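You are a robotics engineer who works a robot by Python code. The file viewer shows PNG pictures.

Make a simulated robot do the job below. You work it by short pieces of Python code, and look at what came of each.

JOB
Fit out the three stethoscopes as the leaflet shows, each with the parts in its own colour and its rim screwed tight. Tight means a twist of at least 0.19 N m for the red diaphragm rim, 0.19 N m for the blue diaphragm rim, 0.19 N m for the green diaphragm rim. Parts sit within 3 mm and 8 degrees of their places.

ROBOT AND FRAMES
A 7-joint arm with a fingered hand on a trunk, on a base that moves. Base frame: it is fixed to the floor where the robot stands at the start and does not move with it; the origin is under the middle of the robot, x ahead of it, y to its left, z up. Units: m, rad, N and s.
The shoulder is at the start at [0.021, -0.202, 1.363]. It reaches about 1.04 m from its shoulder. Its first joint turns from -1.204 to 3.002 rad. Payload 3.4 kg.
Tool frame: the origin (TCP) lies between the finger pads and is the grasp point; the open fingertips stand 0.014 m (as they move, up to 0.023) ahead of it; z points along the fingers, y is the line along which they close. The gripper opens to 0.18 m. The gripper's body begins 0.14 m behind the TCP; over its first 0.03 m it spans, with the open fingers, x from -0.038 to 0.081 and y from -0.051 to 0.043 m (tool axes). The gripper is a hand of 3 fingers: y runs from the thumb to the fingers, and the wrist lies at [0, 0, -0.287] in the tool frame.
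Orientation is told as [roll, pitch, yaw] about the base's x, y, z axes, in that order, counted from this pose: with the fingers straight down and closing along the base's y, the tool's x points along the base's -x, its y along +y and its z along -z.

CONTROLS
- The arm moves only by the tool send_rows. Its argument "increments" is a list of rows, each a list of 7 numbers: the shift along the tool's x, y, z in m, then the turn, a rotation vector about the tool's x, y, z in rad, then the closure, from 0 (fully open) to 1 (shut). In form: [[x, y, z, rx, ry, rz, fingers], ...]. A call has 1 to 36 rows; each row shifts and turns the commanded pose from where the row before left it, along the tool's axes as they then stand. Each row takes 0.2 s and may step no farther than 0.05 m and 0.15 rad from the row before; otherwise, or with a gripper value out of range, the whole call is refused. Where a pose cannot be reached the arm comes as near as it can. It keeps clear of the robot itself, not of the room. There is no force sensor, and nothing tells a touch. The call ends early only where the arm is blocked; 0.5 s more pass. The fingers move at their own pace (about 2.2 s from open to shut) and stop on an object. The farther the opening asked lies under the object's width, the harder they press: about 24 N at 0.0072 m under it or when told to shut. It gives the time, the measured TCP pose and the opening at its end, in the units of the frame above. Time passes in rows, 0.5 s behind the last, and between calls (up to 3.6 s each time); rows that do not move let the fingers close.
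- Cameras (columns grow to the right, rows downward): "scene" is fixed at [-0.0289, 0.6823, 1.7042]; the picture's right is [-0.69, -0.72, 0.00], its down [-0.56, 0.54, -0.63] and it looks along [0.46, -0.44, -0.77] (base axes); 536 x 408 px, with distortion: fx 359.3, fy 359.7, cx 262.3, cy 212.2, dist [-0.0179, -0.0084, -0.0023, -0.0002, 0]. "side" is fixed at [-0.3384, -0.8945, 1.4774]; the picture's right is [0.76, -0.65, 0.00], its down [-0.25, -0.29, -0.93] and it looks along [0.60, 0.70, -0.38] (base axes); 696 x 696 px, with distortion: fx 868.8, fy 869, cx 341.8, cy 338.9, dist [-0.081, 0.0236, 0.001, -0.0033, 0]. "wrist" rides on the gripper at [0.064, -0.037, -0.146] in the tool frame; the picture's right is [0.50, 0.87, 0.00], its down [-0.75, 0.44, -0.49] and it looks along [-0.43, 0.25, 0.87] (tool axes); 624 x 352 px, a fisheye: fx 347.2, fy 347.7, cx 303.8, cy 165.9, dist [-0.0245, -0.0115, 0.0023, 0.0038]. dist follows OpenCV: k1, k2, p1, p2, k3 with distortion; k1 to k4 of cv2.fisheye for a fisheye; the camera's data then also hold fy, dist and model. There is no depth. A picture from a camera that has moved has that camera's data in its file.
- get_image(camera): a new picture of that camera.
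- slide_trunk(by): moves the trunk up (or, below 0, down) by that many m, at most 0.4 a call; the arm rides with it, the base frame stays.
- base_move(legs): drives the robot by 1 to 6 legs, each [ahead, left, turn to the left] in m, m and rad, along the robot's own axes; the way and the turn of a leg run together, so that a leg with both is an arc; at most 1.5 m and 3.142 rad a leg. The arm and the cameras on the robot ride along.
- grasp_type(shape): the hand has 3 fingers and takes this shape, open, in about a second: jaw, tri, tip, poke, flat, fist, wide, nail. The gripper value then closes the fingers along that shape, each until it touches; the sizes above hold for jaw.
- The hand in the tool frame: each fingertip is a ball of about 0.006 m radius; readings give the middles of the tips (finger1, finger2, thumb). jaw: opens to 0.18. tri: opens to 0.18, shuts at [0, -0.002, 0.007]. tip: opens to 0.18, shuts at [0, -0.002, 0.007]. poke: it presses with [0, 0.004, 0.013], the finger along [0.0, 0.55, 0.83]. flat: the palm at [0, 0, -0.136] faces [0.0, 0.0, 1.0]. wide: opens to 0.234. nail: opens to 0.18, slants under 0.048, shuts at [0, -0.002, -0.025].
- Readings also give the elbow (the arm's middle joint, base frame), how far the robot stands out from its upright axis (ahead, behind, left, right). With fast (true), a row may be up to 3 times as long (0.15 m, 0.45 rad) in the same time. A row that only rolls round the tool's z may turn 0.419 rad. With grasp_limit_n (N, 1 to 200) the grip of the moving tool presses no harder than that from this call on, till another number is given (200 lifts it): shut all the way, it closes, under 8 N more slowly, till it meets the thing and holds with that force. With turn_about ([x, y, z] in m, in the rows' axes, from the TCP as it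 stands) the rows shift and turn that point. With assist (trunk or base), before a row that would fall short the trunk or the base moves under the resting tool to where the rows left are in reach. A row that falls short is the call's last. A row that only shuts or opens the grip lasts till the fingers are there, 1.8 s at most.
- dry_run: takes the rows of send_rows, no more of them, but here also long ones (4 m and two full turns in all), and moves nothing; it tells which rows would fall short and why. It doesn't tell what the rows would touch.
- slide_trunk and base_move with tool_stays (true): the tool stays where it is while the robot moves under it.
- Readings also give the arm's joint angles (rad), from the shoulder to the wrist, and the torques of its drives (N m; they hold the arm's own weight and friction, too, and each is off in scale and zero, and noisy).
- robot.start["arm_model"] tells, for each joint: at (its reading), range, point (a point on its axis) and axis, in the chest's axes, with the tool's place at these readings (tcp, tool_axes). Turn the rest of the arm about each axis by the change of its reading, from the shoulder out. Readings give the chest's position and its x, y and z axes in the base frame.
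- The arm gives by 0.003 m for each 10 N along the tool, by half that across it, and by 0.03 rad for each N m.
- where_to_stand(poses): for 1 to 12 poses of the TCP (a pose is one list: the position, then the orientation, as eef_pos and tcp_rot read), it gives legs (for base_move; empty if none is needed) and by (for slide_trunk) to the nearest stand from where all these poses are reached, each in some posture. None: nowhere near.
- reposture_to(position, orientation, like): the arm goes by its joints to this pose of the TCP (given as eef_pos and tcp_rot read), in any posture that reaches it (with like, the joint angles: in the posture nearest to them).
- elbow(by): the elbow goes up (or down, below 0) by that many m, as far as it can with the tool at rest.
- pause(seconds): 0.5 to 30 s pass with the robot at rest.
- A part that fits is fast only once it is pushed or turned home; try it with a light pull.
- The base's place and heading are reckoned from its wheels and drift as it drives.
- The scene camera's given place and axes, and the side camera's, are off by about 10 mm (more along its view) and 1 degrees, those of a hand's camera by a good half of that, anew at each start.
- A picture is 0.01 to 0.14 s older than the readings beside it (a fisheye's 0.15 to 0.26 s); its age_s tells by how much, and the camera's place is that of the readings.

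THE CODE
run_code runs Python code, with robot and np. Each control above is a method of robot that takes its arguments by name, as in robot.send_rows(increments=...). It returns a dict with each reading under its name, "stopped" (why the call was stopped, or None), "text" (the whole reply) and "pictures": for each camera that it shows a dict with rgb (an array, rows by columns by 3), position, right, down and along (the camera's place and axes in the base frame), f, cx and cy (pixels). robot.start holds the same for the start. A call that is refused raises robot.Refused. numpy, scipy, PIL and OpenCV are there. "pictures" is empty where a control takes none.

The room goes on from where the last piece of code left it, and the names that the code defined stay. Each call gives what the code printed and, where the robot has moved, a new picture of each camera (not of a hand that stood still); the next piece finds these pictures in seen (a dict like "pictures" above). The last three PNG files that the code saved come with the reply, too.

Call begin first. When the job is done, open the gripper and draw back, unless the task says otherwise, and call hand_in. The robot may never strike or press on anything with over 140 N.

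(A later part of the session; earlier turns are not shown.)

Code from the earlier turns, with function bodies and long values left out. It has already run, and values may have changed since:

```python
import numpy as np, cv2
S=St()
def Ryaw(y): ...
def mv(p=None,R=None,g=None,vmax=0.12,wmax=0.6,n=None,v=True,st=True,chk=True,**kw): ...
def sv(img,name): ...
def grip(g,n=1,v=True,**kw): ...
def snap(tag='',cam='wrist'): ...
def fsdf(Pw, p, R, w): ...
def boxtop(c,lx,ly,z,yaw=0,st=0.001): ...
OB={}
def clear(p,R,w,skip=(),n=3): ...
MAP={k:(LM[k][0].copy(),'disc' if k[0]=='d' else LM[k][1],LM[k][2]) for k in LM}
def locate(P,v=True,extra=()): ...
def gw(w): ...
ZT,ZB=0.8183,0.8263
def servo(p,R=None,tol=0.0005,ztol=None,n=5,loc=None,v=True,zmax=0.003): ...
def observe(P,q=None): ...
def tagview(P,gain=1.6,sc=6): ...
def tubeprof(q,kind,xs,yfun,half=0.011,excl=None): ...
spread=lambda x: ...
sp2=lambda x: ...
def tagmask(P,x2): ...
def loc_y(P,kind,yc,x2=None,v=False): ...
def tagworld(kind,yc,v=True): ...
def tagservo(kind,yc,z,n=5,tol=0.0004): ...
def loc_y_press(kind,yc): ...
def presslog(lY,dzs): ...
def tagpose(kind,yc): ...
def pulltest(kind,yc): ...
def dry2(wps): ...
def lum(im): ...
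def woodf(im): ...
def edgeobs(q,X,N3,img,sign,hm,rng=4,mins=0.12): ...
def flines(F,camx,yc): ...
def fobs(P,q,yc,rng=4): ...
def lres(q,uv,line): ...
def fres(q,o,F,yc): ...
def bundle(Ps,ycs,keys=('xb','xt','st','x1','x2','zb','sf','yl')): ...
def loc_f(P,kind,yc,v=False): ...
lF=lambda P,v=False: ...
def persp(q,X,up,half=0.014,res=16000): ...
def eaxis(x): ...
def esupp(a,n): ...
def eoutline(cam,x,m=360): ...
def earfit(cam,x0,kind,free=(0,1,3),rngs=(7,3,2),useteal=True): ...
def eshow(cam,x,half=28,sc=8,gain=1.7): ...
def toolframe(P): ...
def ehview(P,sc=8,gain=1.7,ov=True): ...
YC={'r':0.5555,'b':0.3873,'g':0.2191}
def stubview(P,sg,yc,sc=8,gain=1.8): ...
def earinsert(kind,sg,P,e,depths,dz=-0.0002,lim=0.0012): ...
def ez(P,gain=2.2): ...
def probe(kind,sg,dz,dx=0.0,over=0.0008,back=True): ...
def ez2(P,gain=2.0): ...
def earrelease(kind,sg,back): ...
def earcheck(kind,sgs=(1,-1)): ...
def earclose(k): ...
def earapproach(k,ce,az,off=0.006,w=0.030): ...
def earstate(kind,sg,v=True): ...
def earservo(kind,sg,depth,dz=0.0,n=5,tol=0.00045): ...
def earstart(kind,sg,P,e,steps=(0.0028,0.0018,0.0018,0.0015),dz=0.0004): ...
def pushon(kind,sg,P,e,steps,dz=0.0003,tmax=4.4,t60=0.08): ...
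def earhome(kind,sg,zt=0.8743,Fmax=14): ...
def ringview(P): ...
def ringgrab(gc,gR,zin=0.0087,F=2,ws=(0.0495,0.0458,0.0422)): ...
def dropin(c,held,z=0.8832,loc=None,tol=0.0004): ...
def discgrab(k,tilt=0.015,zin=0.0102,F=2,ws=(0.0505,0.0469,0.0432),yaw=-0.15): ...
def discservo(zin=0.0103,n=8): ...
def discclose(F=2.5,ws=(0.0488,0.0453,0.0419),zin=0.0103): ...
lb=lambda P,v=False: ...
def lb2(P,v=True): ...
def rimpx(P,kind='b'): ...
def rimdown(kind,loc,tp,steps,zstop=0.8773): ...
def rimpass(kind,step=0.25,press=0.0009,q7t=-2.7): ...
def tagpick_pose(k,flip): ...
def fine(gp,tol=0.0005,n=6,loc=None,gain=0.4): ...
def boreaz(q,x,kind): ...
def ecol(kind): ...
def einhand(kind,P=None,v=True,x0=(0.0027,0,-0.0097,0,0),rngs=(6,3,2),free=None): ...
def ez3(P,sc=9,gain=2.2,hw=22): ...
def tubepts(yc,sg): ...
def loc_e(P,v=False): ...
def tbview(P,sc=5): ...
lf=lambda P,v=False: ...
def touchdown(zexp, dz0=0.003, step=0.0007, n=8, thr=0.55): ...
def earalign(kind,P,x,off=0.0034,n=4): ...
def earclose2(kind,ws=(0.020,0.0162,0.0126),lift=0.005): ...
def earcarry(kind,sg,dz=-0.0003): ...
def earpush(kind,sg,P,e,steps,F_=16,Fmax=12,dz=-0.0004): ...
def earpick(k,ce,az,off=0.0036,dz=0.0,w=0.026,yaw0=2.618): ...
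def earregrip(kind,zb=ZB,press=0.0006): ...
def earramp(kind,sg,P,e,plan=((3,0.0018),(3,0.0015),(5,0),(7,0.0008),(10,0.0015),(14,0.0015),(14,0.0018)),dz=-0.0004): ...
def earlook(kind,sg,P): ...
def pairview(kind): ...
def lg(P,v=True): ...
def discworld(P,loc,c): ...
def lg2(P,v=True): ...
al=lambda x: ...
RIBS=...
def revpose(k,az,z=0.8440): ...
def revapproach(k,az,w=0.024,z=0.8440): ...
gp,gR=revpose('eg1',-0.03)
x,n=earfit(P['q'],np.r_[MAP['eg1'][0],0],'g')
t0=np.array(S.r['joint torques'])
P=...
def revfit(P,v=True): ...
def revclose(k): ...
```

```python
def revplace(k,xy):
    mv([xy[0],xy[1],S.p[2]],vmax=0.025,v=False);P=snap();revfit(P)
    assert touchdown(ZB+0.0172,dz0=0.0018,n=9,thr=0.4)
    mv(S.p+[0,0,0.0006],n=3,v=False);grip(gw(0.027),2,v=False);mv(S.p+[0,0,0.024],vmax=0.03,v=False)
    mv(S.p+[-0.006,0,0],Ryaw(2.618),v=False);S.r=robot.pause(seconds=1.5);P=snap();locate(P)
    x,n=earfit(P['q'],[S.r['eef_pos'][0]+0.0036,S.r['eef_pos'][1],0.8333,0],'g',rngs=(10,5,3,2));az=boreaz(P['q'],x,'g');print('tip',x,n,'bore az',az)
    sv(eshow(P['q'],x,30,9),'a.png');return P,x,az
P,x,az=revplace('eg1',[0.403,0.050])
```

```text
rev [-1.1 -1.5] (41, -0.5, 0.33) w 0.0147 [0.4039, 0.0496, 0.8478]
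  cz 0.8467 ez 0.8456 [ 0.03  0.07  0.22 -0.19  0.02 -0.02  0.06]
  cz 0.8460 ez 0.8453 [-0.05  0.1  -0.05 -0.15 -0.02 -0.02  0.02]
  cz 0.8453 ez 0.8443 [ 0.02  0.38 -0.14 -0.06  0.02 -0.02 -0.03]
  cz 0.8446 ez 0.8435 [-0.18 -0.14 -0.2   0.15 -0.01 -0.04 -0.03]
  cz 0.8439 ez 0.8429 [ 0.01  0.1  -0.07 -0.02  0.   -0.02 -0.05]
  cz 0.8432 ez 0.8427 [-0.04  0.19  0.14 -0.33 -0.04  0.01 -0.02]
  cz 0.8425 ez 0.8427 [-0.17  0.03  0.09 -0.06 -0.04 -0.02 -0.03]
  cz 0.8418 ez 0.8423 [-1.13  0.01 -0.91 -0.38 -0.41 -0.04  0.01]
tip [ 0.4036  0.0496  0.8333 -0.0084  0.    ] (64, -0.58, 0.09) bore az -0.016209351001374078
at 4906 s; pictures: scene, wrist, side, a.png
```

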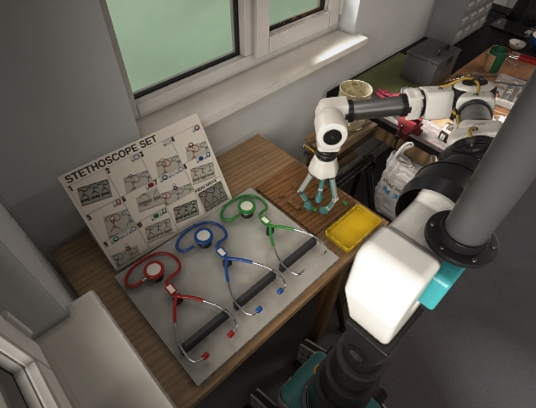

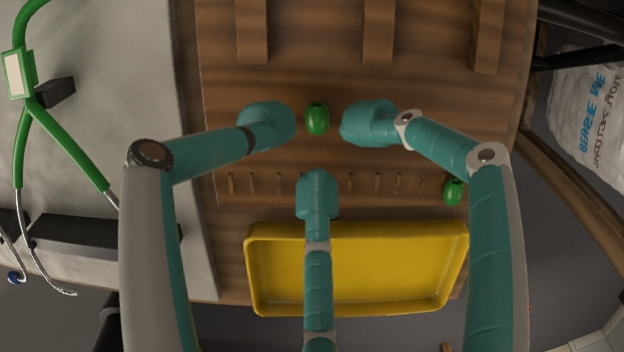

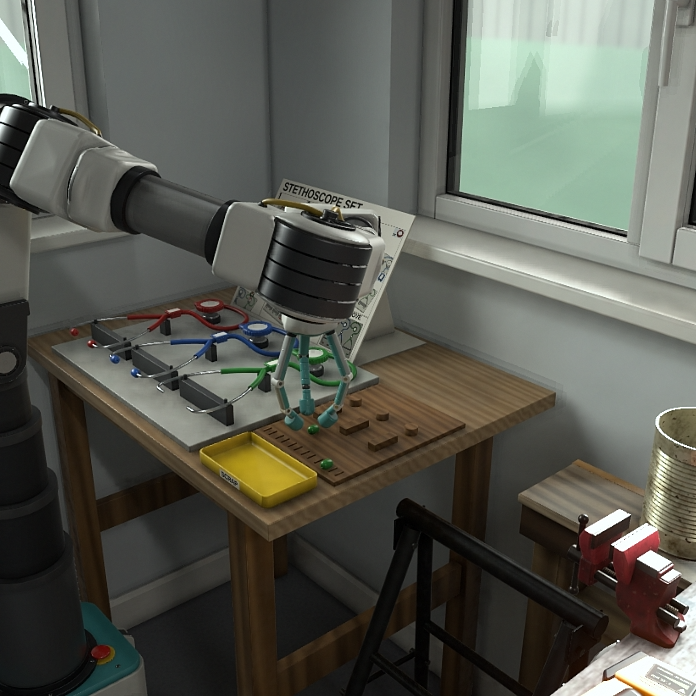

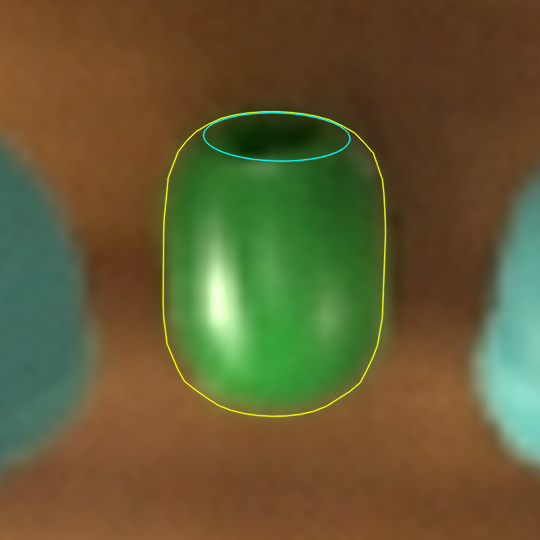

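```python
def eardown(kind,P,x,az):
    tgt=np.r_[x[:2]-0.0036*np.array([np.cos(az),np.sin(az)]),0.8445]
    d=tgt-P['tcp'][0];mv(S.p+[d[0],d[1],0],Ryaw(2.618+az),vmax=0.02,v=False);mv(S.p+[0,0,d[2]],vmax=0.015,v=False)
    P,x=einhand(kind,x0=(0.0036,0,-0.0110,0,0));LL=[P];print(S.r['eef_pos'])
    for i in range(3):
        M=toolframe(P)[1];d=S.R@M.T@np.array([x[0]-0.0036,x[1],0])
        if np.linalg.norm(d)<0.0007: break
        mv(S.p+d*0.7,n=3,v=False);P,x=einhand(kind,x0=(0.0036,0,-0.0110,0,0));LL.append(P)
    assert touchdown(ZB+0.016,dz0=0.003,step=0.0008,n=9,thr=0.8)
    P,x=einhand(kind,x0=(0.003,0,-0.009,0,0));LL.append(P);return LL,x
LL,x=eardown('g',P,x,-0.01)
if abs(x[1])<0.0011 and abs(x[0]-0.0034)<0.0013:
    LL=LL[-1:]+earclose2('g',lift=0.008);print(S.r['eef_pos'])
sv(np.hstack([ez3(p_,6,2.0,26) for p_ in LL]),'a.png')
```

```text
ear in hand (array([  3.64,  -0.27, -11.  ]), 0.093) (64, -0.08, 0.14) w 0.027 [19.6 19.6 20.7]
[0.3994, 0.0486, 0.8435]
  cz 0.8440 ez 0.8435 [-0.3  -0.08  0.06  0.22 -0.01 -0.02  0.01]
  cz 0.8432 ez 0.843 [-0.42 -0.37 -0.23  0.03 -0.2  -0.   -0.02]
  cz 0.8424 ez 0.8429 [-1.7   0.11 -1.26 -0.18 -0.1   0.14 -0.01]
ear in hand (array([ 2.57, -0.4 , -9.  ]), 0.067) (64, -0.16, 0.14) w 0.0281 [19.9 19.6 20.7]
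ear in hand (array([ 1.85,  0.61, -9.7 ]), 0.104) (40, 0.03, 0.13) w 0.0196 [14.2 12.9 15.9]
ear in hand (array([ 1.7 ,  0.17, -9.7 ]), 0.0) (29, 0.03, 0.17) w 0.0184 [12.9 12.  13.8]
ear in hand (array([ 1.8 ,  0.24, -9.7 ]), 0.0) (29, -0.01, 0.1) w 0.0184 [12.9 12.  13.8]
ear in hand (array([ 1.85,  0.26, -9.7 ]), 0.0) (29, 0.11, 0.09) w 0.0182 [12.9 12.  13.8]
ear in hand (array([ 1.77,  0.23, -9.7 ]), 0.0) (28, 0.16, 0.08) w 0.0182 [12.9 12.  13.8]
[0.4005, 0.05, 0.8486]
at 4946 s; pictures: scene, wrist, side, a.png
```

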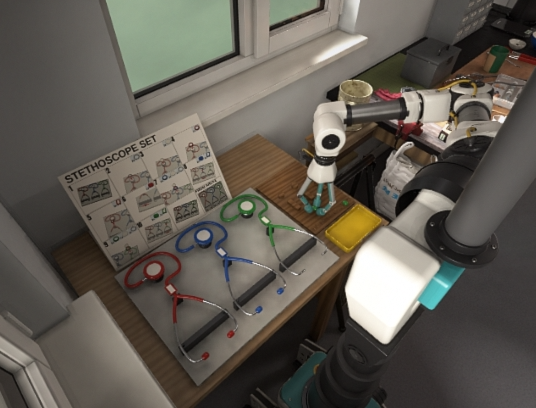

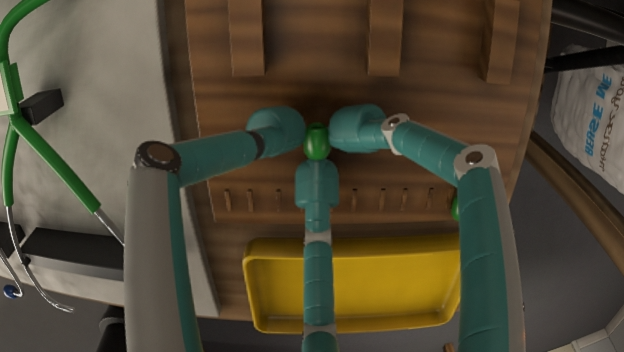

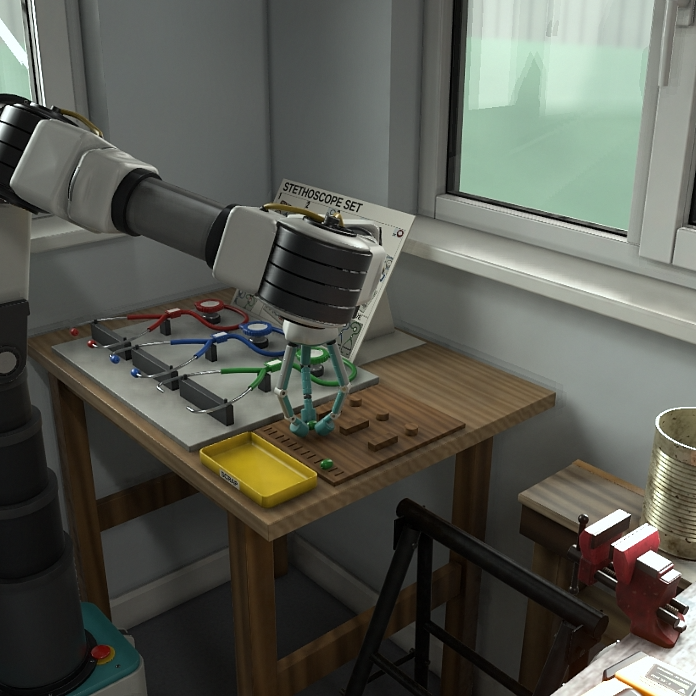

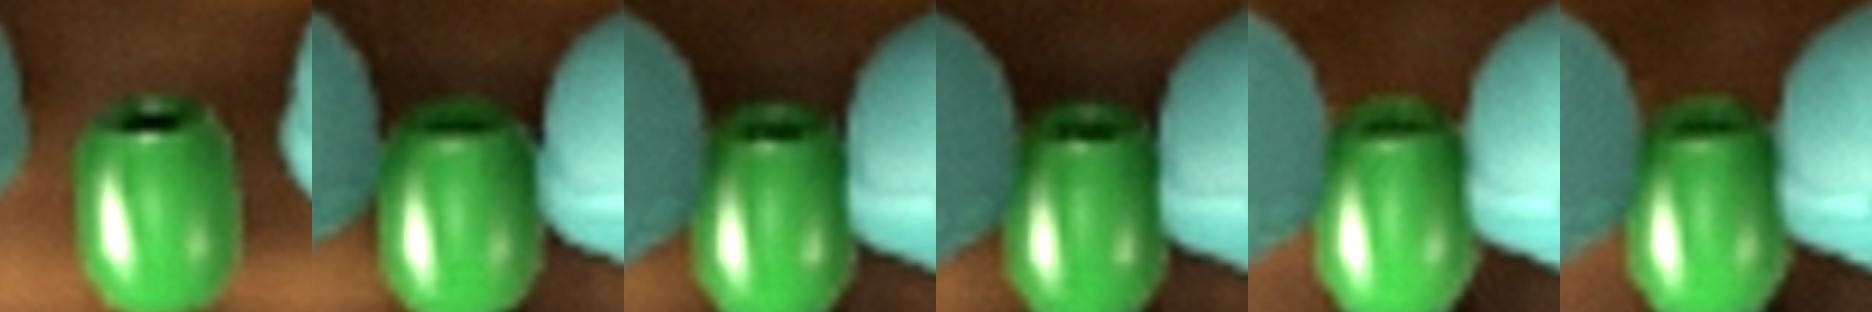

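```python
XB=0.0
LL,P,e=earcarry('g',-1)
loc_f(P,'g',YC['g'],True)
sv(np.hstack([ez3(p_,6,2.0,26) for p_ in LL]),'a.png');sv(stubview(P,-1,YC['g']),'b.png')
```

```text
ear in hand (array([ 2.05,  0.7 , -9.7 ]), 0.0) (32, -0.4, 0.13) w 0.0178 [12.3 11.4 13.7]
ear in hand (array([ 1.5 , -0.37, -9.7 ]), 0.0) (28, -0.36, 0.09) w 0.018 [13.  11.4 13.9]
 tcp [0.2633 0.1996 0.8911] hand [ 1.9 -0.3] 0.0 | bore dx,depth,dz [ 0.9  -5.98 16.01] w 0.0172 tq [13.11, 3.69, 6.77, 3.09, 0.65, 0.12, 0.03]
 tcp [0.2626 0.1981 0.8767] hand [1.8 0.2] 0.0 | bore dx,depth,dz [ 0.68 -4.54  1.57] w 0.0162 tq [12.42, 4.34, 6.86, 3.56, 0.66, 0.09, 0.0]
 tcp [0.2623 0.196  0.8747] hand [1.7 0.5] 0.0 | bore dx,depth,dz [ 0.73 -2.56 -0.45] w 0.018 tq [12.83, 4.2, 6.58, 3.47, 0.64, 0.1, 0.05]
 tcp [0.2619 0.1978 0.8747] hand [1.9 0.6] 0.0 | bore dx,depth,dz [ 0.34 -4.13 -0.37] w 0.0186 tq [12.52, 4.33, 6.57, 3.62, 0.63, 0.09, 0.04]
  loc_f {'board': 43, 'table': 39, 'b1': 39, 'b2': 12} [7] d-d0 [-0.  -0.8 -0.3 -0.2  0.1  0.5]
at 4973 s; pictures: scene, wrist, side, a.png, b.png
```

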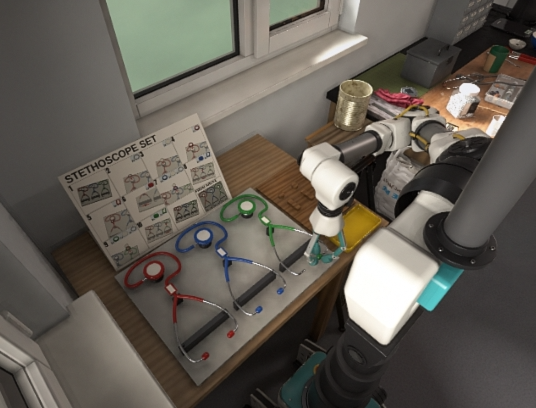

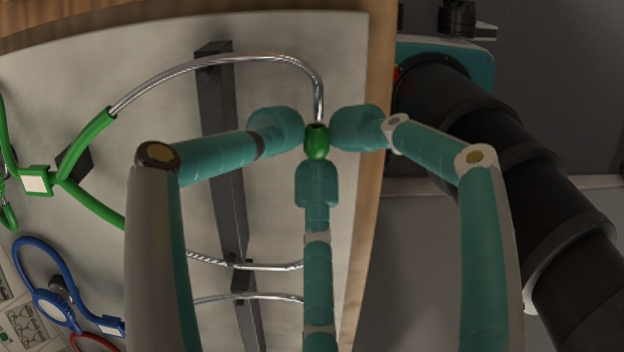

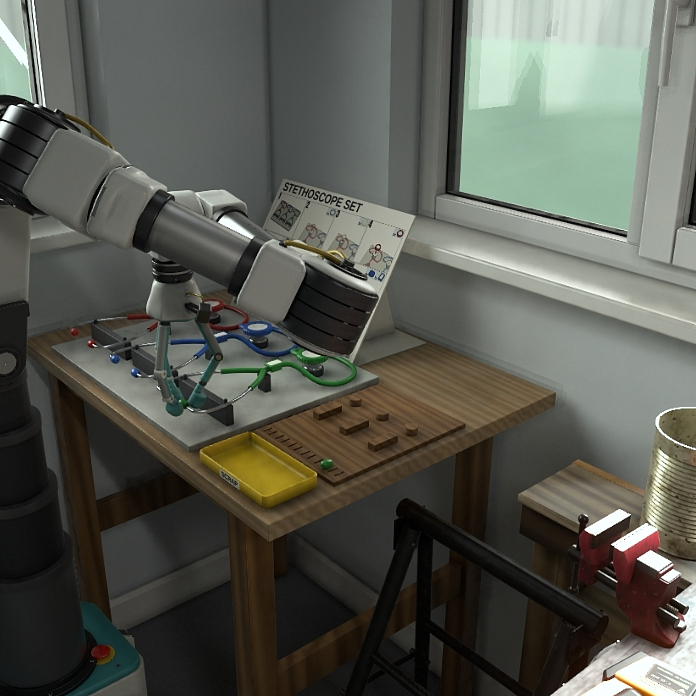

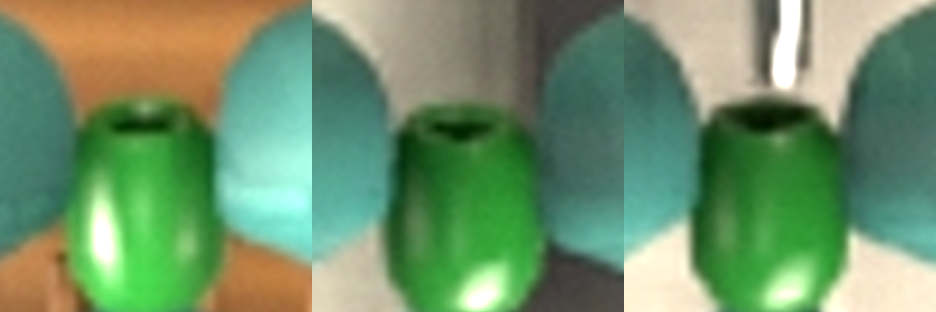

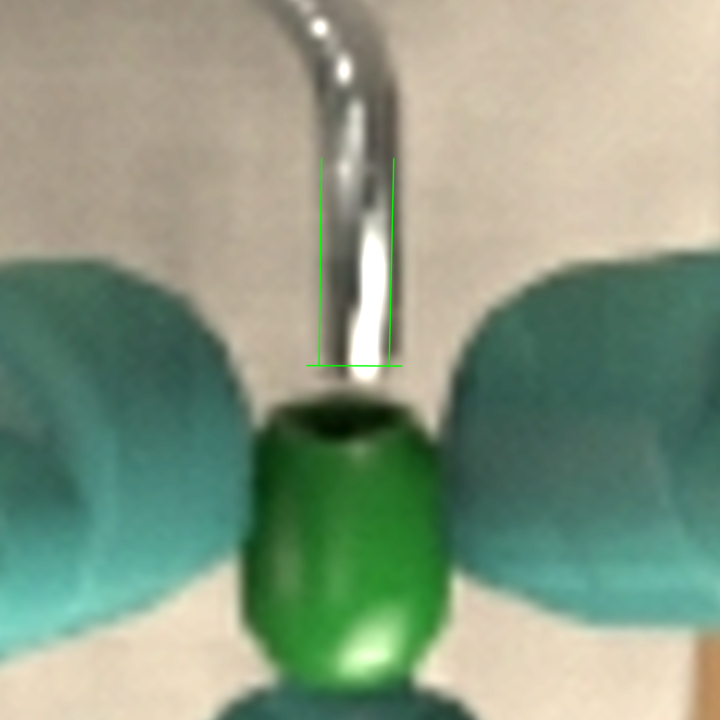

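```python
XB=-0.0004
P,e=earservo('g',-1,-0.0032,-0.0003,n=3,tol=0.00045);P0=P
LL,P,e=earstart('g',-1,P,e,steps=(0.0018,0.0016,0.0016,0.0015),dz=-0.0003)
sv(np.hstack([ez3(p_,5,2.0,30) for p_ in [P0]+LL]),'a.png');print(S.r['fingertips'])
```

```text
tcp [0.2619 0.1978 0.8748] hand [1.8 0.6] 0.0 | bore dx,depth,dz [ 0.74 -4.21 -0.36] w 0.0186 tq [12.52, 4.33, 6.57, 3.62, 0.63, 0.09, 0.04]
 tcp [0.2607 0.1975 0.8748] hand [1.8 0.7] 0.0 | bore dx,depth,dz [-0.36 -3.97 -0.36] w 0.0186 tq [12.79, 4.12, 6.85, 3.28, 0.63, 0.12, 0.03]
 tcp [0.2607 0.1958 0.8749] hand [1.3 0.5] 0.0 | bore dx,depth,dz [-0.47 -2.7  -0.19] w 0.0186 tq [12.58, 4.26, 6.69, 3.48, 0.67, 0.1, 0.06]
 tcp [0.2613 0.1935 0.8749] hand [1.8 0.5] 0.0 | bore dx,depth,dz [ 0.06  0.1  -0.25] w 0.018 tq [12.33, 4.91, 6.56, 3.29, 0.71, 0.32, 0.04]
 tcp [0.2609 0.1923 0.8749] hand [1.  0.7] 0.0 | bore dx,depth,dz [-0.13  0.42 -0.22] w 0.0173 tq [12.2, 5.2, 6.38, 3.16, 0.87, 0.74, 0.04]
 tcp [0.2617 0.192  0.875 ] hand [0.9 0.1] 0.0 | bore dx,depth,dz [ 0.11  0.7  -0.07] w 0.0172 tq [12.53, 5.35, 6.52, 3.37, 0.5, 0.7, 0.06]
[[0.0109, 0.0062, 0.0071], [-0.0099, 0.0057, 0.0055], [0.0001, -0.0146, 0.006]]
at 4990 s; pictures: scene, wrist, side, a.png
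```

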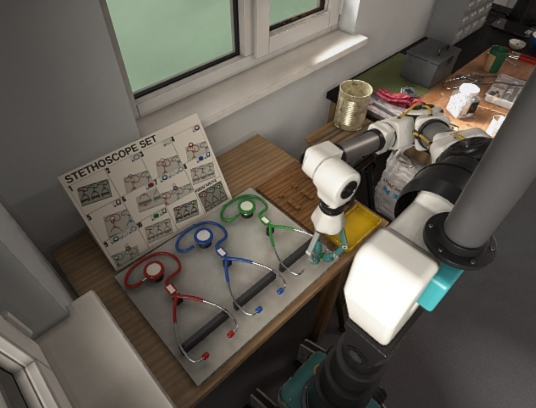

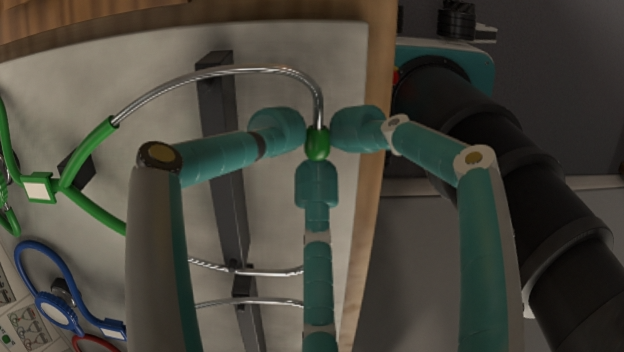

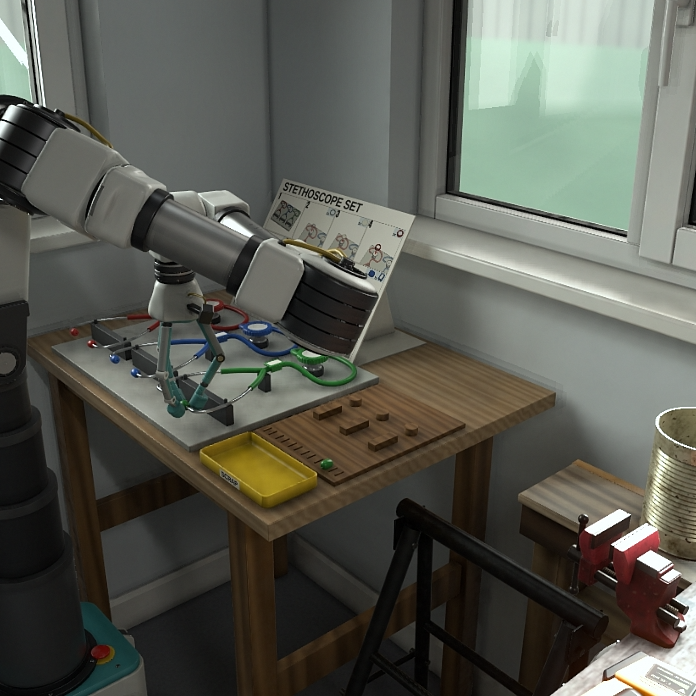

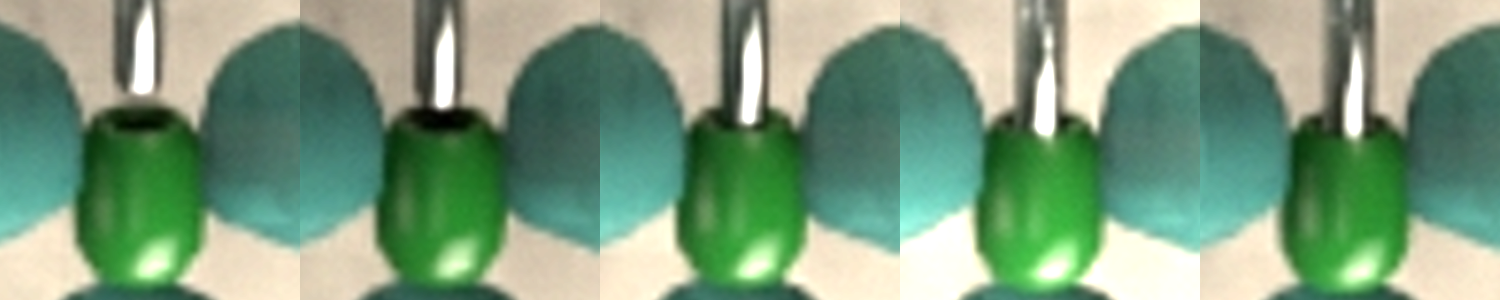

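```python
LL,P,e=earramp('g',-1,P,e,plan=((3,0.0016),(3,0.0016),(3,0.0014)))
sv(np.hstack([ez3(p_,6,2.0,34) for p_ in LL]),'a.png')
```

```text
tcp [0.2619 0.1907 0.8751] hand [-0.3  0.1] dx,depth,dz [ 0.2  0.7 -0. ] F 3.0 r [12.3 12.9 14.6] w 0.018
 tcp [0.2616 0.1897 0.8745] hand [-0.1  0.1] dx,depth,dz [-0.   2.  -0.6] F 3.8 r [12.3 12.9 13.8] w 0.0181
 tcp [0.2618 0.1879 0.8749] hand [-1.1 -0. ] dx,depth,dz [ 0.   2.8 -0.2] F 4.1 r [12.2 14.2 13.8] w 0.0175
at 5001 s; pictures: scene, wrist, side, a.png
```

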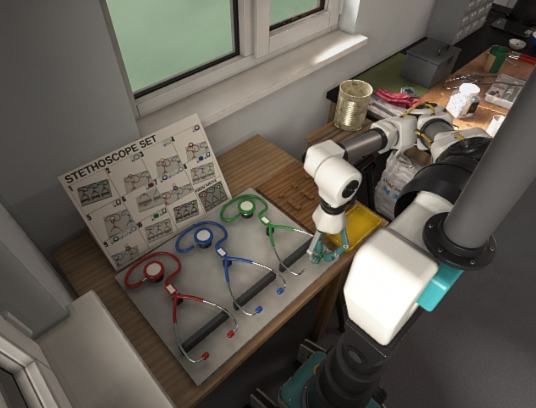

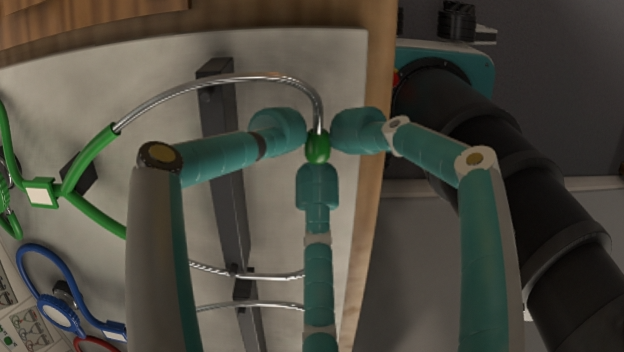

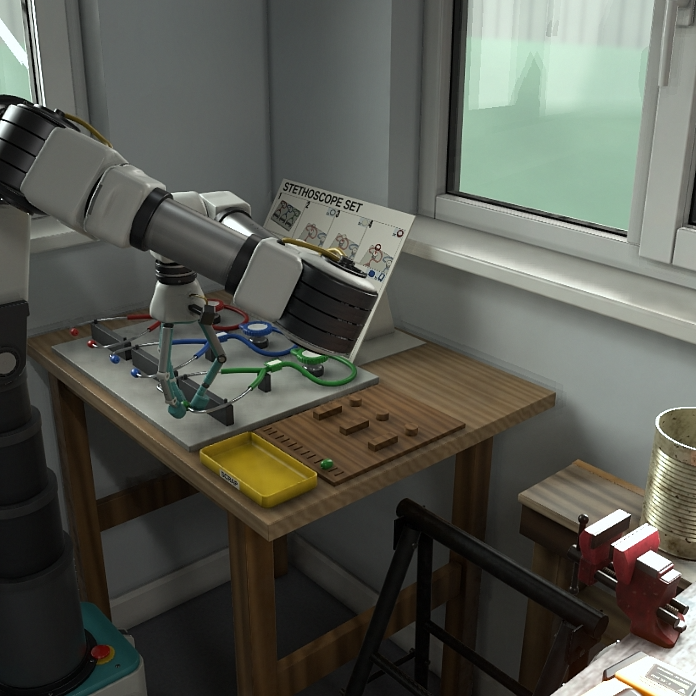

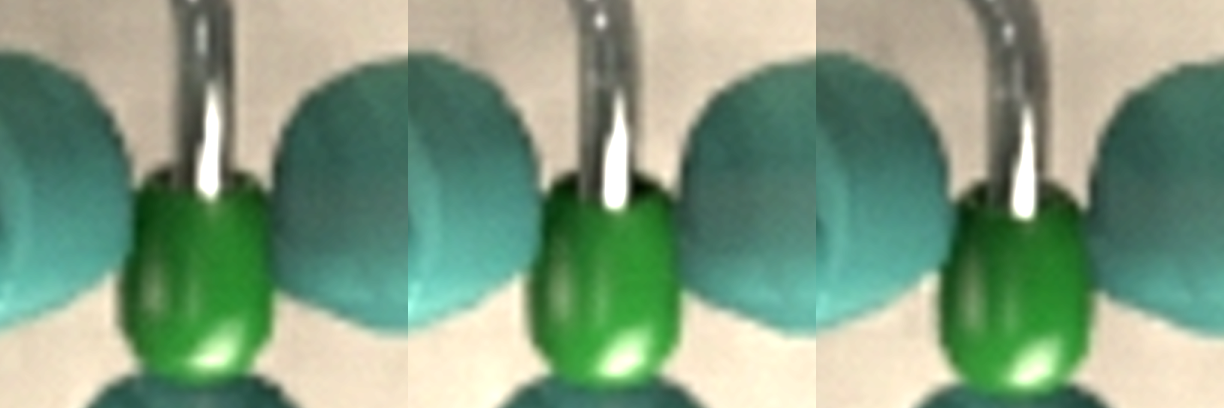

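```python
LL,P,e=earramp('g',-1,P,e,plan=((5,0),(7,0.0008),(10,0.0015),(14,0.0015),(14,0.0018)))
sv(np.hstack([ez3(p_,5,2.0,34) for p_ in LL]),'a.png')
```

```text
tcp [0.2617 0.1881 0.875 ] hand [-0.7  0.2] dx,depth,dz [ 0.2  2.9 -0.1] F 4.5 r [11.1 12.6 13.8] w 0.0168
 tcp [0.2617 0.1878 0.8751] hand [-2.  0.] dx,depth,dz [0.  2.  0.1] F 6.0 r [12.  12.6 13. ] w 0.0168
 tcp [0.2618 0.1869 0.8752] hand [-1.3 -0.1] dx,depth,dz [-0.   3.5  0.1] F 9.0 r [10.8 11.8 12.3] w 0.0168
 tcp [0.2618 0.1852 0.8744] hand [-1.7 -0.2] dx,depth,dz [-0.1  4.9 -0.7] F 7.4 r [10.9 11.4 12.3] w 0.0171
 tcp [0.2616 0.1828 0.875 ] hand [-0.8 -0. ] dx,depth,dz [-0.2  8.1 -0. ] F 7.8 r [10.9 11.4 12.3] w 0.0168
at 5018 s; pictures: scene, wrist, side, a.png
```

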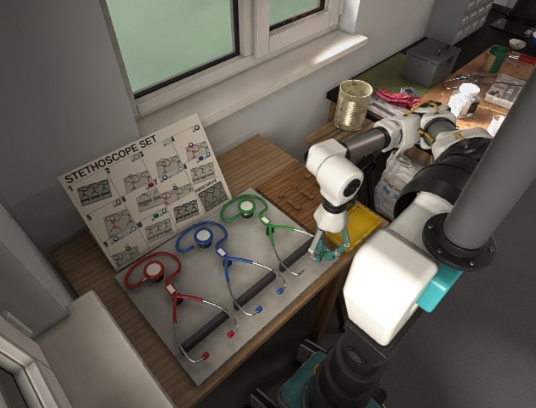

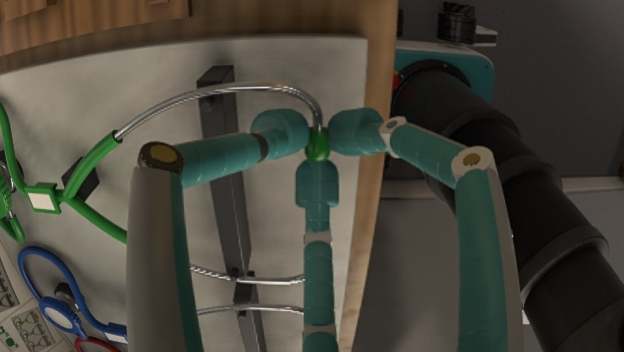

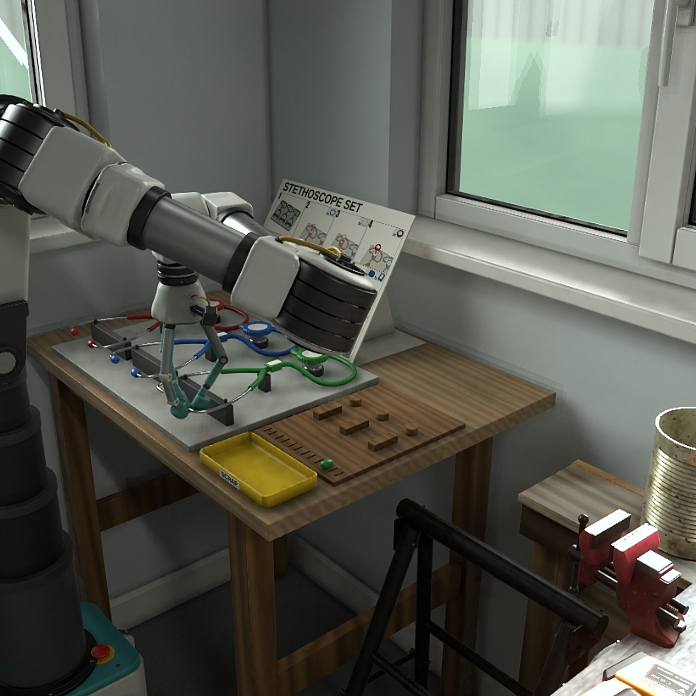

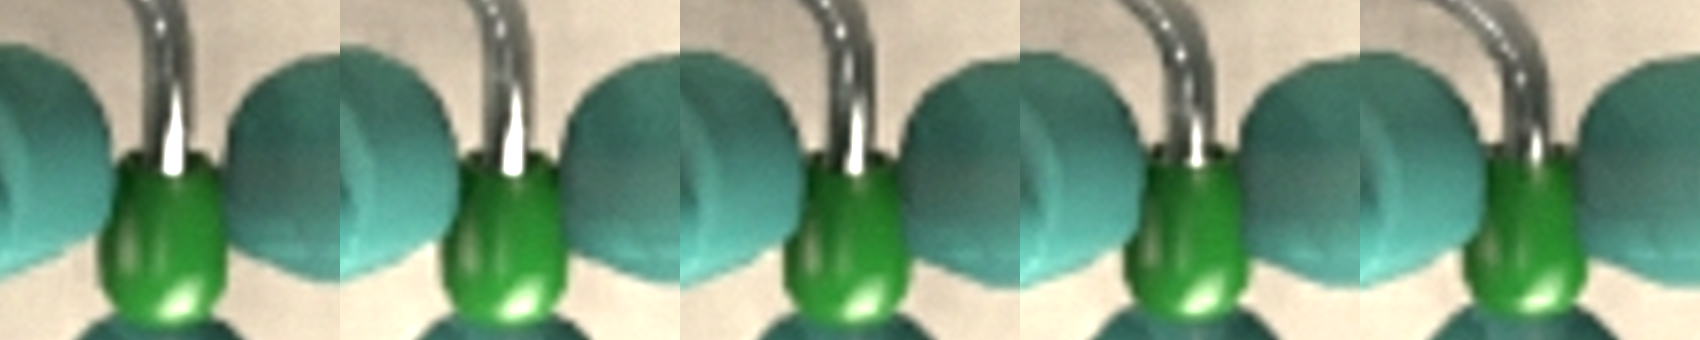

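```python
LL,P,e=earpush('g',-1,P,e,[0.0018]*5)
sv(np.hstack([ez3(p_,5,2.0,34) for p_ in LL]),'a.png')
```

```text
tcp [0.2618 0.1826 0.8748] hand [-0.9 -0.2] dx,depth,dz [-0.1  8.2 -0.3] F 9.0 r [10.9 11.  11. ] w 0.0178
 tcp [0.2617 0.1819 0.8749] hand [-1.4 -0.1] dx,depth,dz [-0.1  8.4 -0.2] F 10.9 r [10.4 11.  11. ] w 0.0179
  (old fit) 36
 tcp [0.2616 0.1809 0.8754] hand [-1.4 -0.1] dx,depth,dz [-0.2  9.4  0.3] F 13.6 r [ 9.3 10.8 11.4] w 0.0178
at 5032 s; pictures: scene, wrist, side, a.png
```

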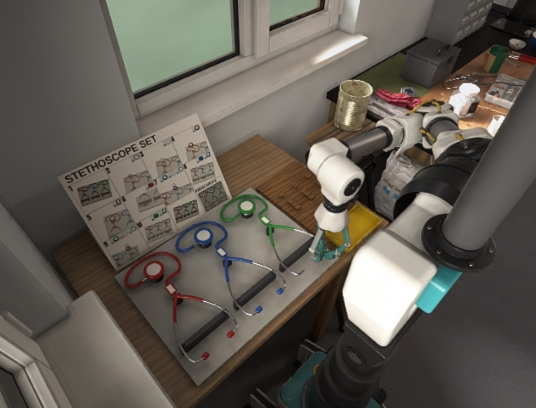

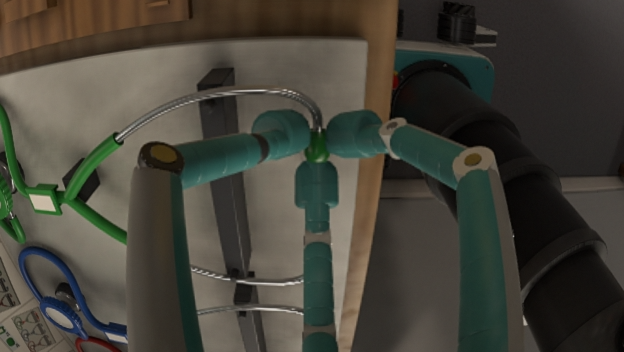

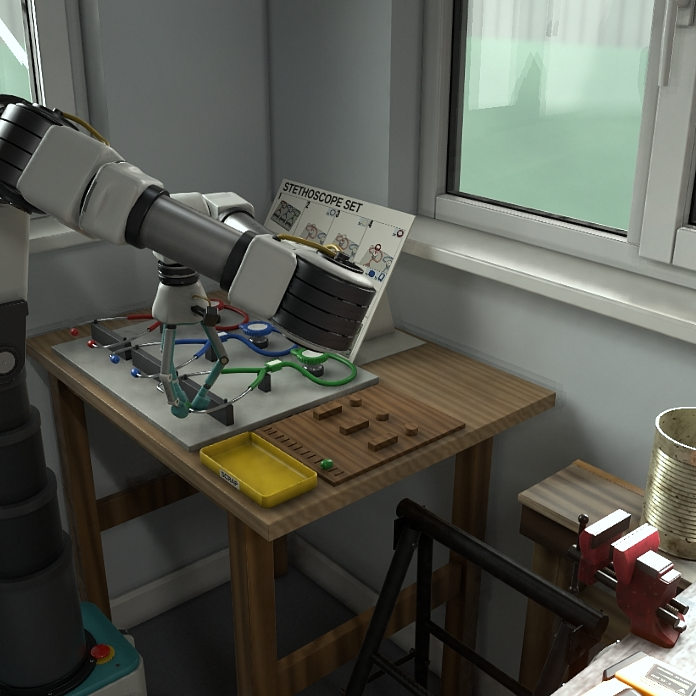

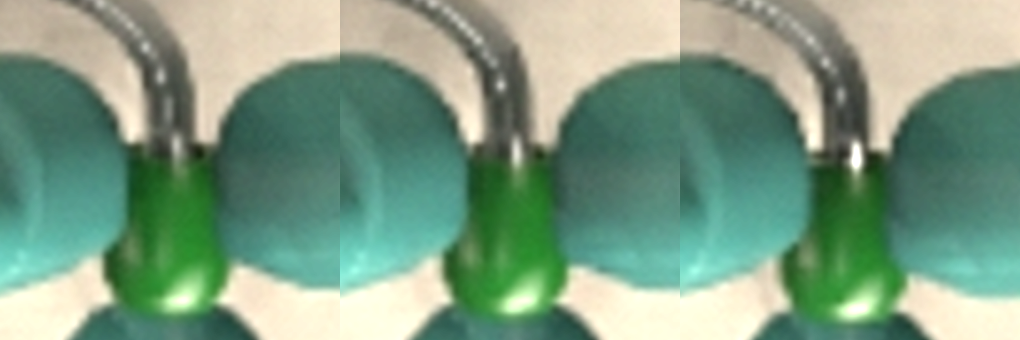

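```python
out=earrelease('g',-1,0.008)
print(S.p,S.r['eef_pos'])
```

```text
tq [11.4, 7.01, 5.38, 2.35, 0.3, 1.12, 0.03]
g 0.8444444444444444 w 0.0266 [[0.0175, 0.0102, 0.0069], [-0.0178, 0.0096, 0.0076], [-0.0003, -0.0197, 0.0076]]
-1 dx -0.4  y from centre 36.6 mm, yaw err 0.026 (59, -0.97, 0.12)
[0.2602 0.1904 0.904 ] [0.2595, 0.1888, 0.9036]
at 5054 s; pictures: scene, wrist, side, a.png
```

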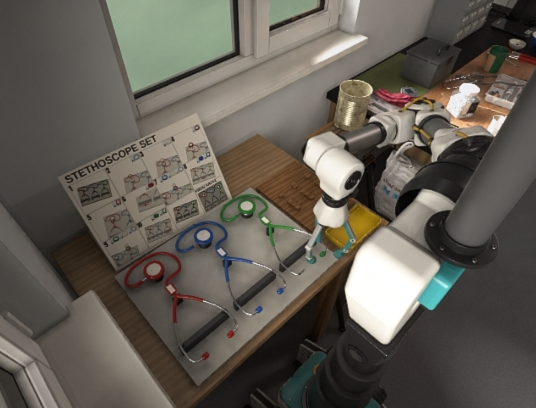

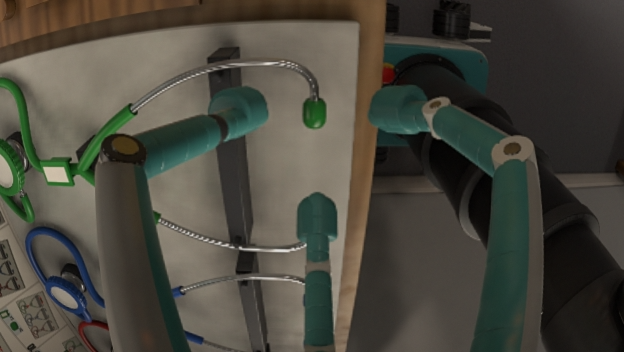

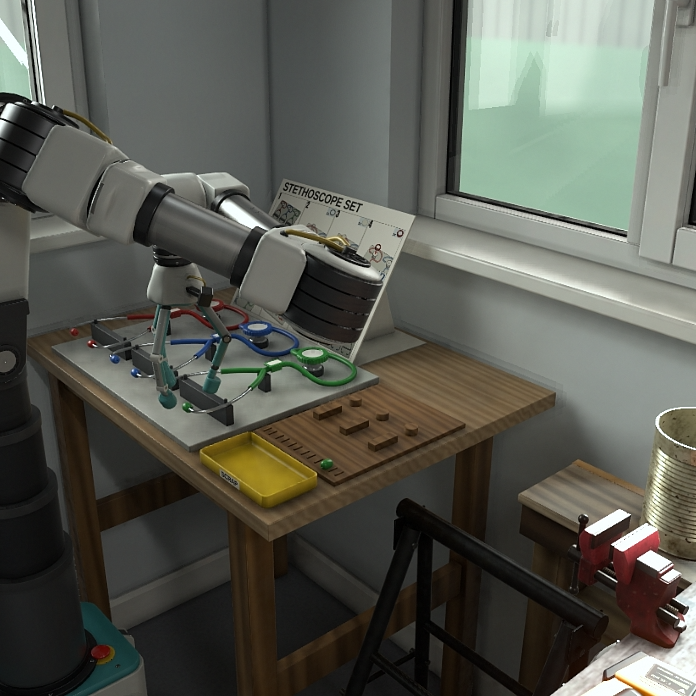

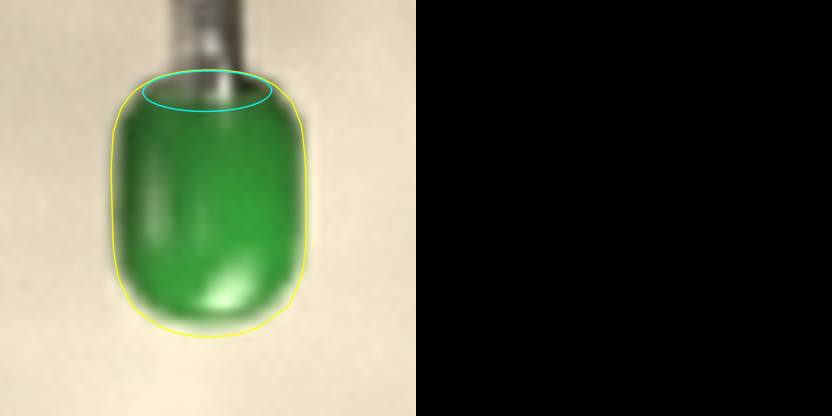

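```python
print(MAP['eg2'])
k='eg2';az=0.0;w=0.024
gp,gR=revpose(k,az)
mv([S.p[0],S.p[1],0.915],vmax=0.05,v=False)
mv([gp[0],gp[1],0.905],gR,g=gw(0.04),vmax=0.1,v=False)
grip(gw(w),2,v=False,grasp_limit_n=2);mv([gp[0],gp[1],0.868],gR,vmax=0.04,v=False)
P=snap();locate(P)
x,n=earfit(P['q'],np.r_[MAP[k][0],az],'g');print('tip',x,n)
print(P['tcp'][0],S.p,gp)
sv(eshow(P['q'],x,40,8),'a.png')
```

```text
(array([ 0.3525, -0.0462,  0.8333]), 'g', 0.009)
tip [ 0.353  -0.0462  0.8333 -0.2     0.    ] (57, -0.66, 0.24)
[ 0.357  -0.0457  0.8663] [ 0.3558 -0.0462  0.868 ] [ 0.3558 -0.0462  0.844 ]
at 5076 s; pictures: scene, wrist, side, a.png
```

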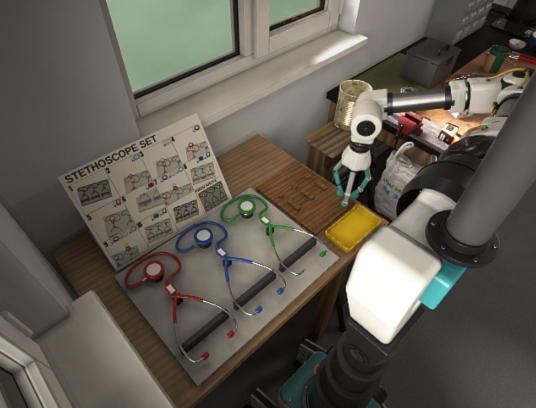

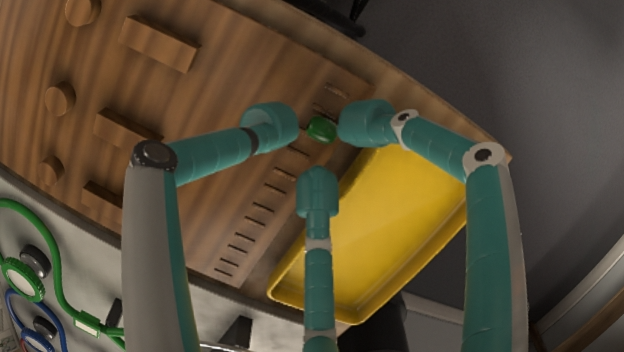

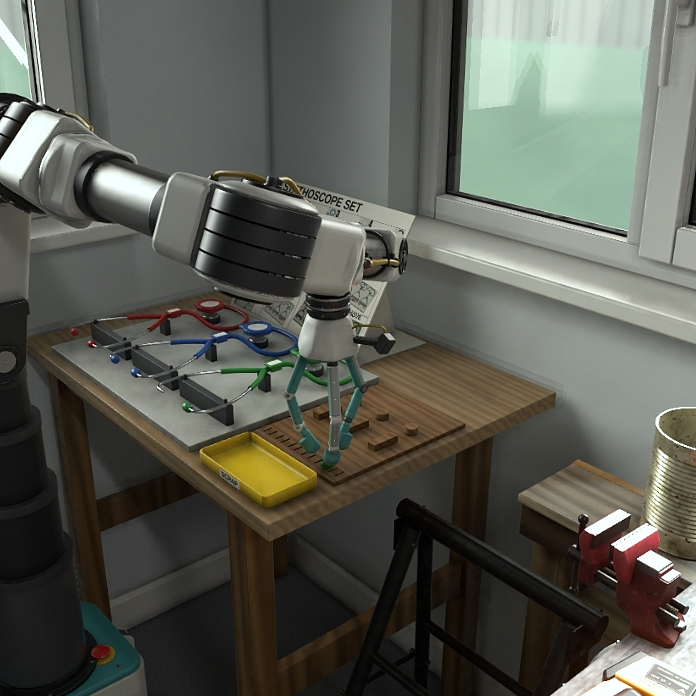

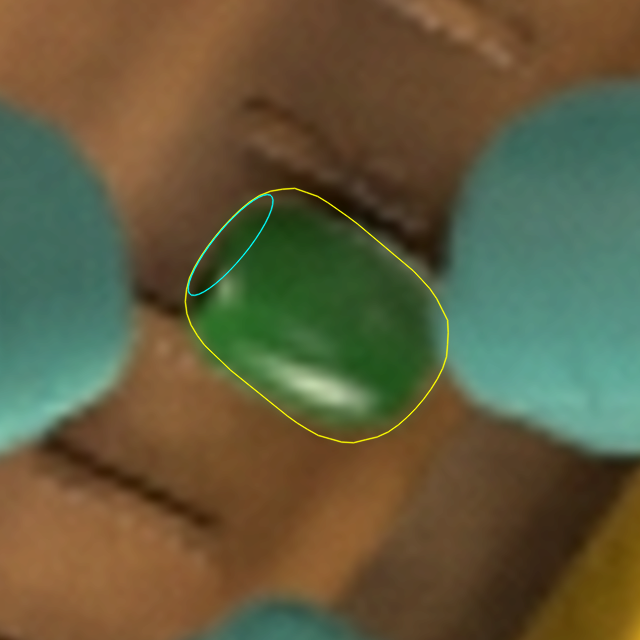

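```python
mv(S.p+[0,0,-0.006],vmax=0.02,v=False)
P=servo(gp+[0,0,0.016],gR,tol=0.0007,ztol=0.001,n=4,zmax=0.004)
x,n=earfit(P['q'],np.r_[MAP[k][0],az],'g');print('tip',x,n)
P0=P
mv(S.p+[0,0,-0.0125],vmax=0.015,v=False);P=snap();locate(P)
P=fine(gp+[0,0,0.003])
print(P['tcp'][0],S.p,S.r['eef_pos'],S.r['joint torques'])
sv(np.hstack([ez3(p_,6,2.0,45) for p_ in (P0,P)]),'a.png')
```

```text
servo err mm [-0.7   0.57 -2.01] mrad [ 0.4 -2.9  3. ]
  servo err mm [0.52 0.87 1.24] mrad [ 0.1 -2.1  2.8]
  servo err mm [-0.22 -0.12 -0.44] mrad [-0.1 -2.8  3.6]
tip [ 0.3521 -0.0457  0.8333 -0.0343  0.    ] (59, -0.65, 0.16)
  fine [-1.39 -1.43 -0.24]
  fine [ 0.04 -0.26  0.86]
  fine [ 1.19 -0.63 -0.74]
  fine [ 0.29 -0.31  0.72]
  fine [ 0.3  -0.31  0.72]
  fine [0.33 0.55 0.17]
[ 0.3555 -0.0467  0.8468] [ 0.3555 -0.0462  0.8487] [0.3547, -0.046, 0.8472] [9.0, 11.41, 8.73, 1.77, 0.61, 0.13, 0.01]
at 5108 s; pictures: scene, wrist, side, a.png
```

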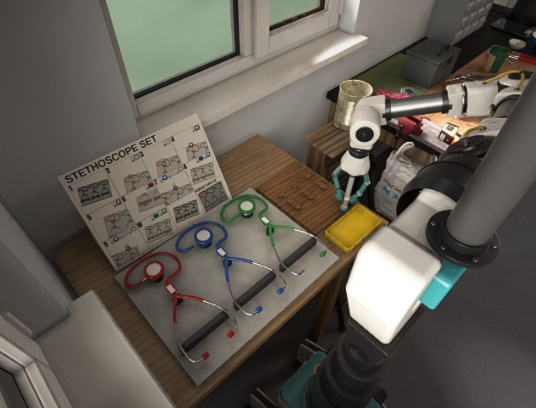

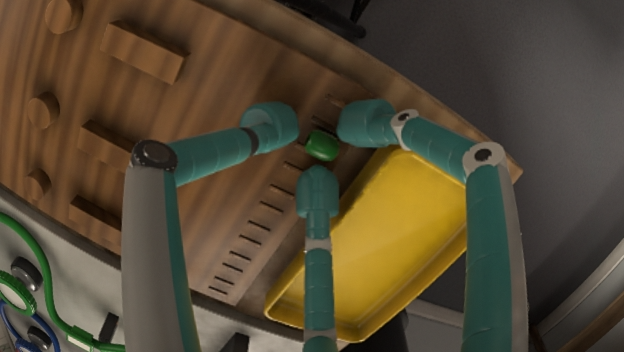

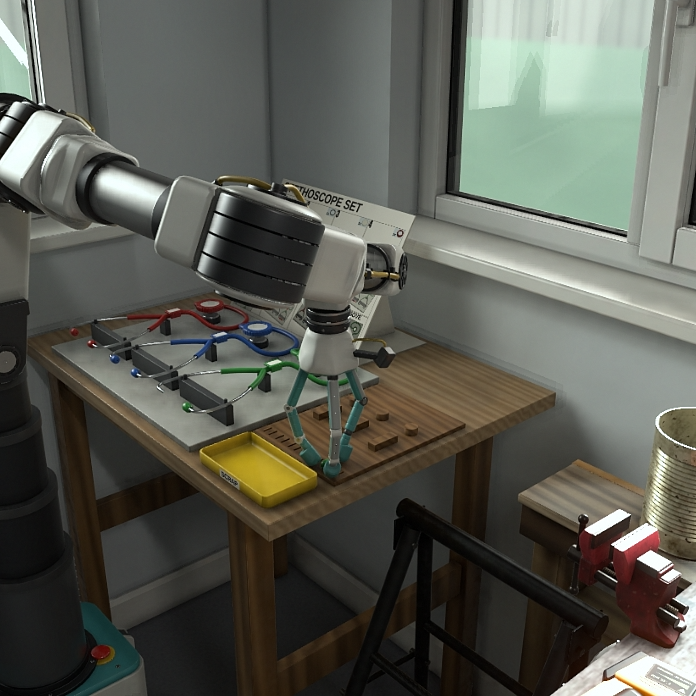

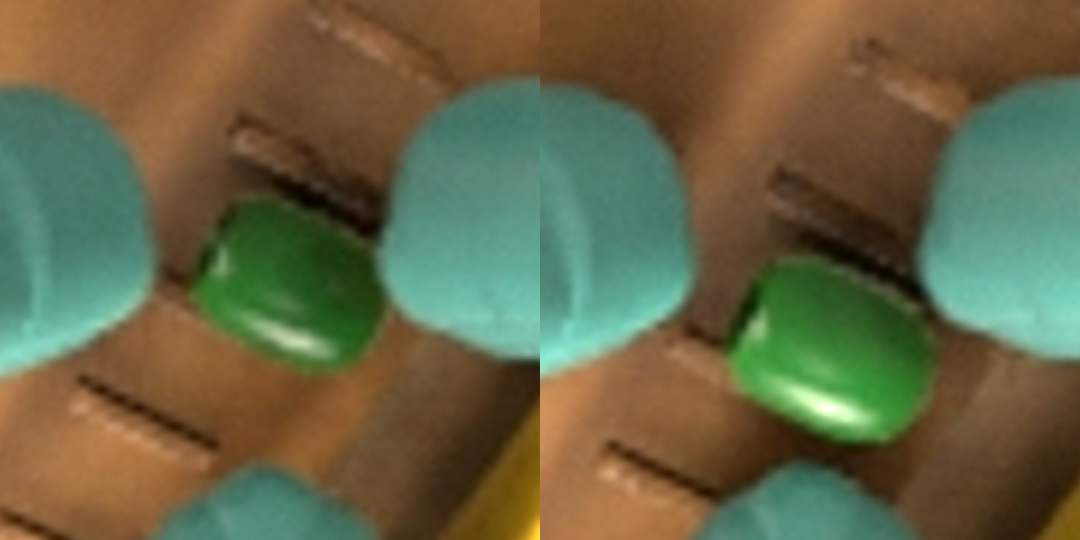

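```python
for i in range(5):
    mv(S.p+[0,0,-0.0008],n=3,v=False);P=snap();locate(P,False)
    print(P['tcp'][0],S.r['eef_pos'],S.r['joint torques'])
    if P['tcp'][0][2]<0.8443: break
x0=revfit(P)
sv(ez3(P,8,2.0,45),'a.png')
```

```text
[ 0.3555 -0.0467  0.8468] [0.3547, -0.046, 0.8472] [9.16, 11.46, 8.82, 1.59, 0.62, 0.09, 0.0]
[ 0.3562 -0.0464  0.847 ] [0.3556, -0.0467, 0.8475] [9.21, 11.36, 8.69, 1.82, 0.59, 0.1, 0.03]
[ 0.3557 -0.0459  0.8457] [0.3553, -0.0458, 0.8458] [9.15, 11.49, 8.67, 1.68, 0.59, 0.08, 0.0]
[ 0.3554 -0.0465  0.8432] [0.3537, -0.046, 0.8436] [9.3, 11.91, 8.84, 1.61, 0.61, 0.09, 0.02]
rev [-2.5 -2.9] (64, -0.4, 0.21) w 0.023 [0.3537, -0.046, 0.8436]
at 5120 s; pictures: scene, wrist, side, a.png
```

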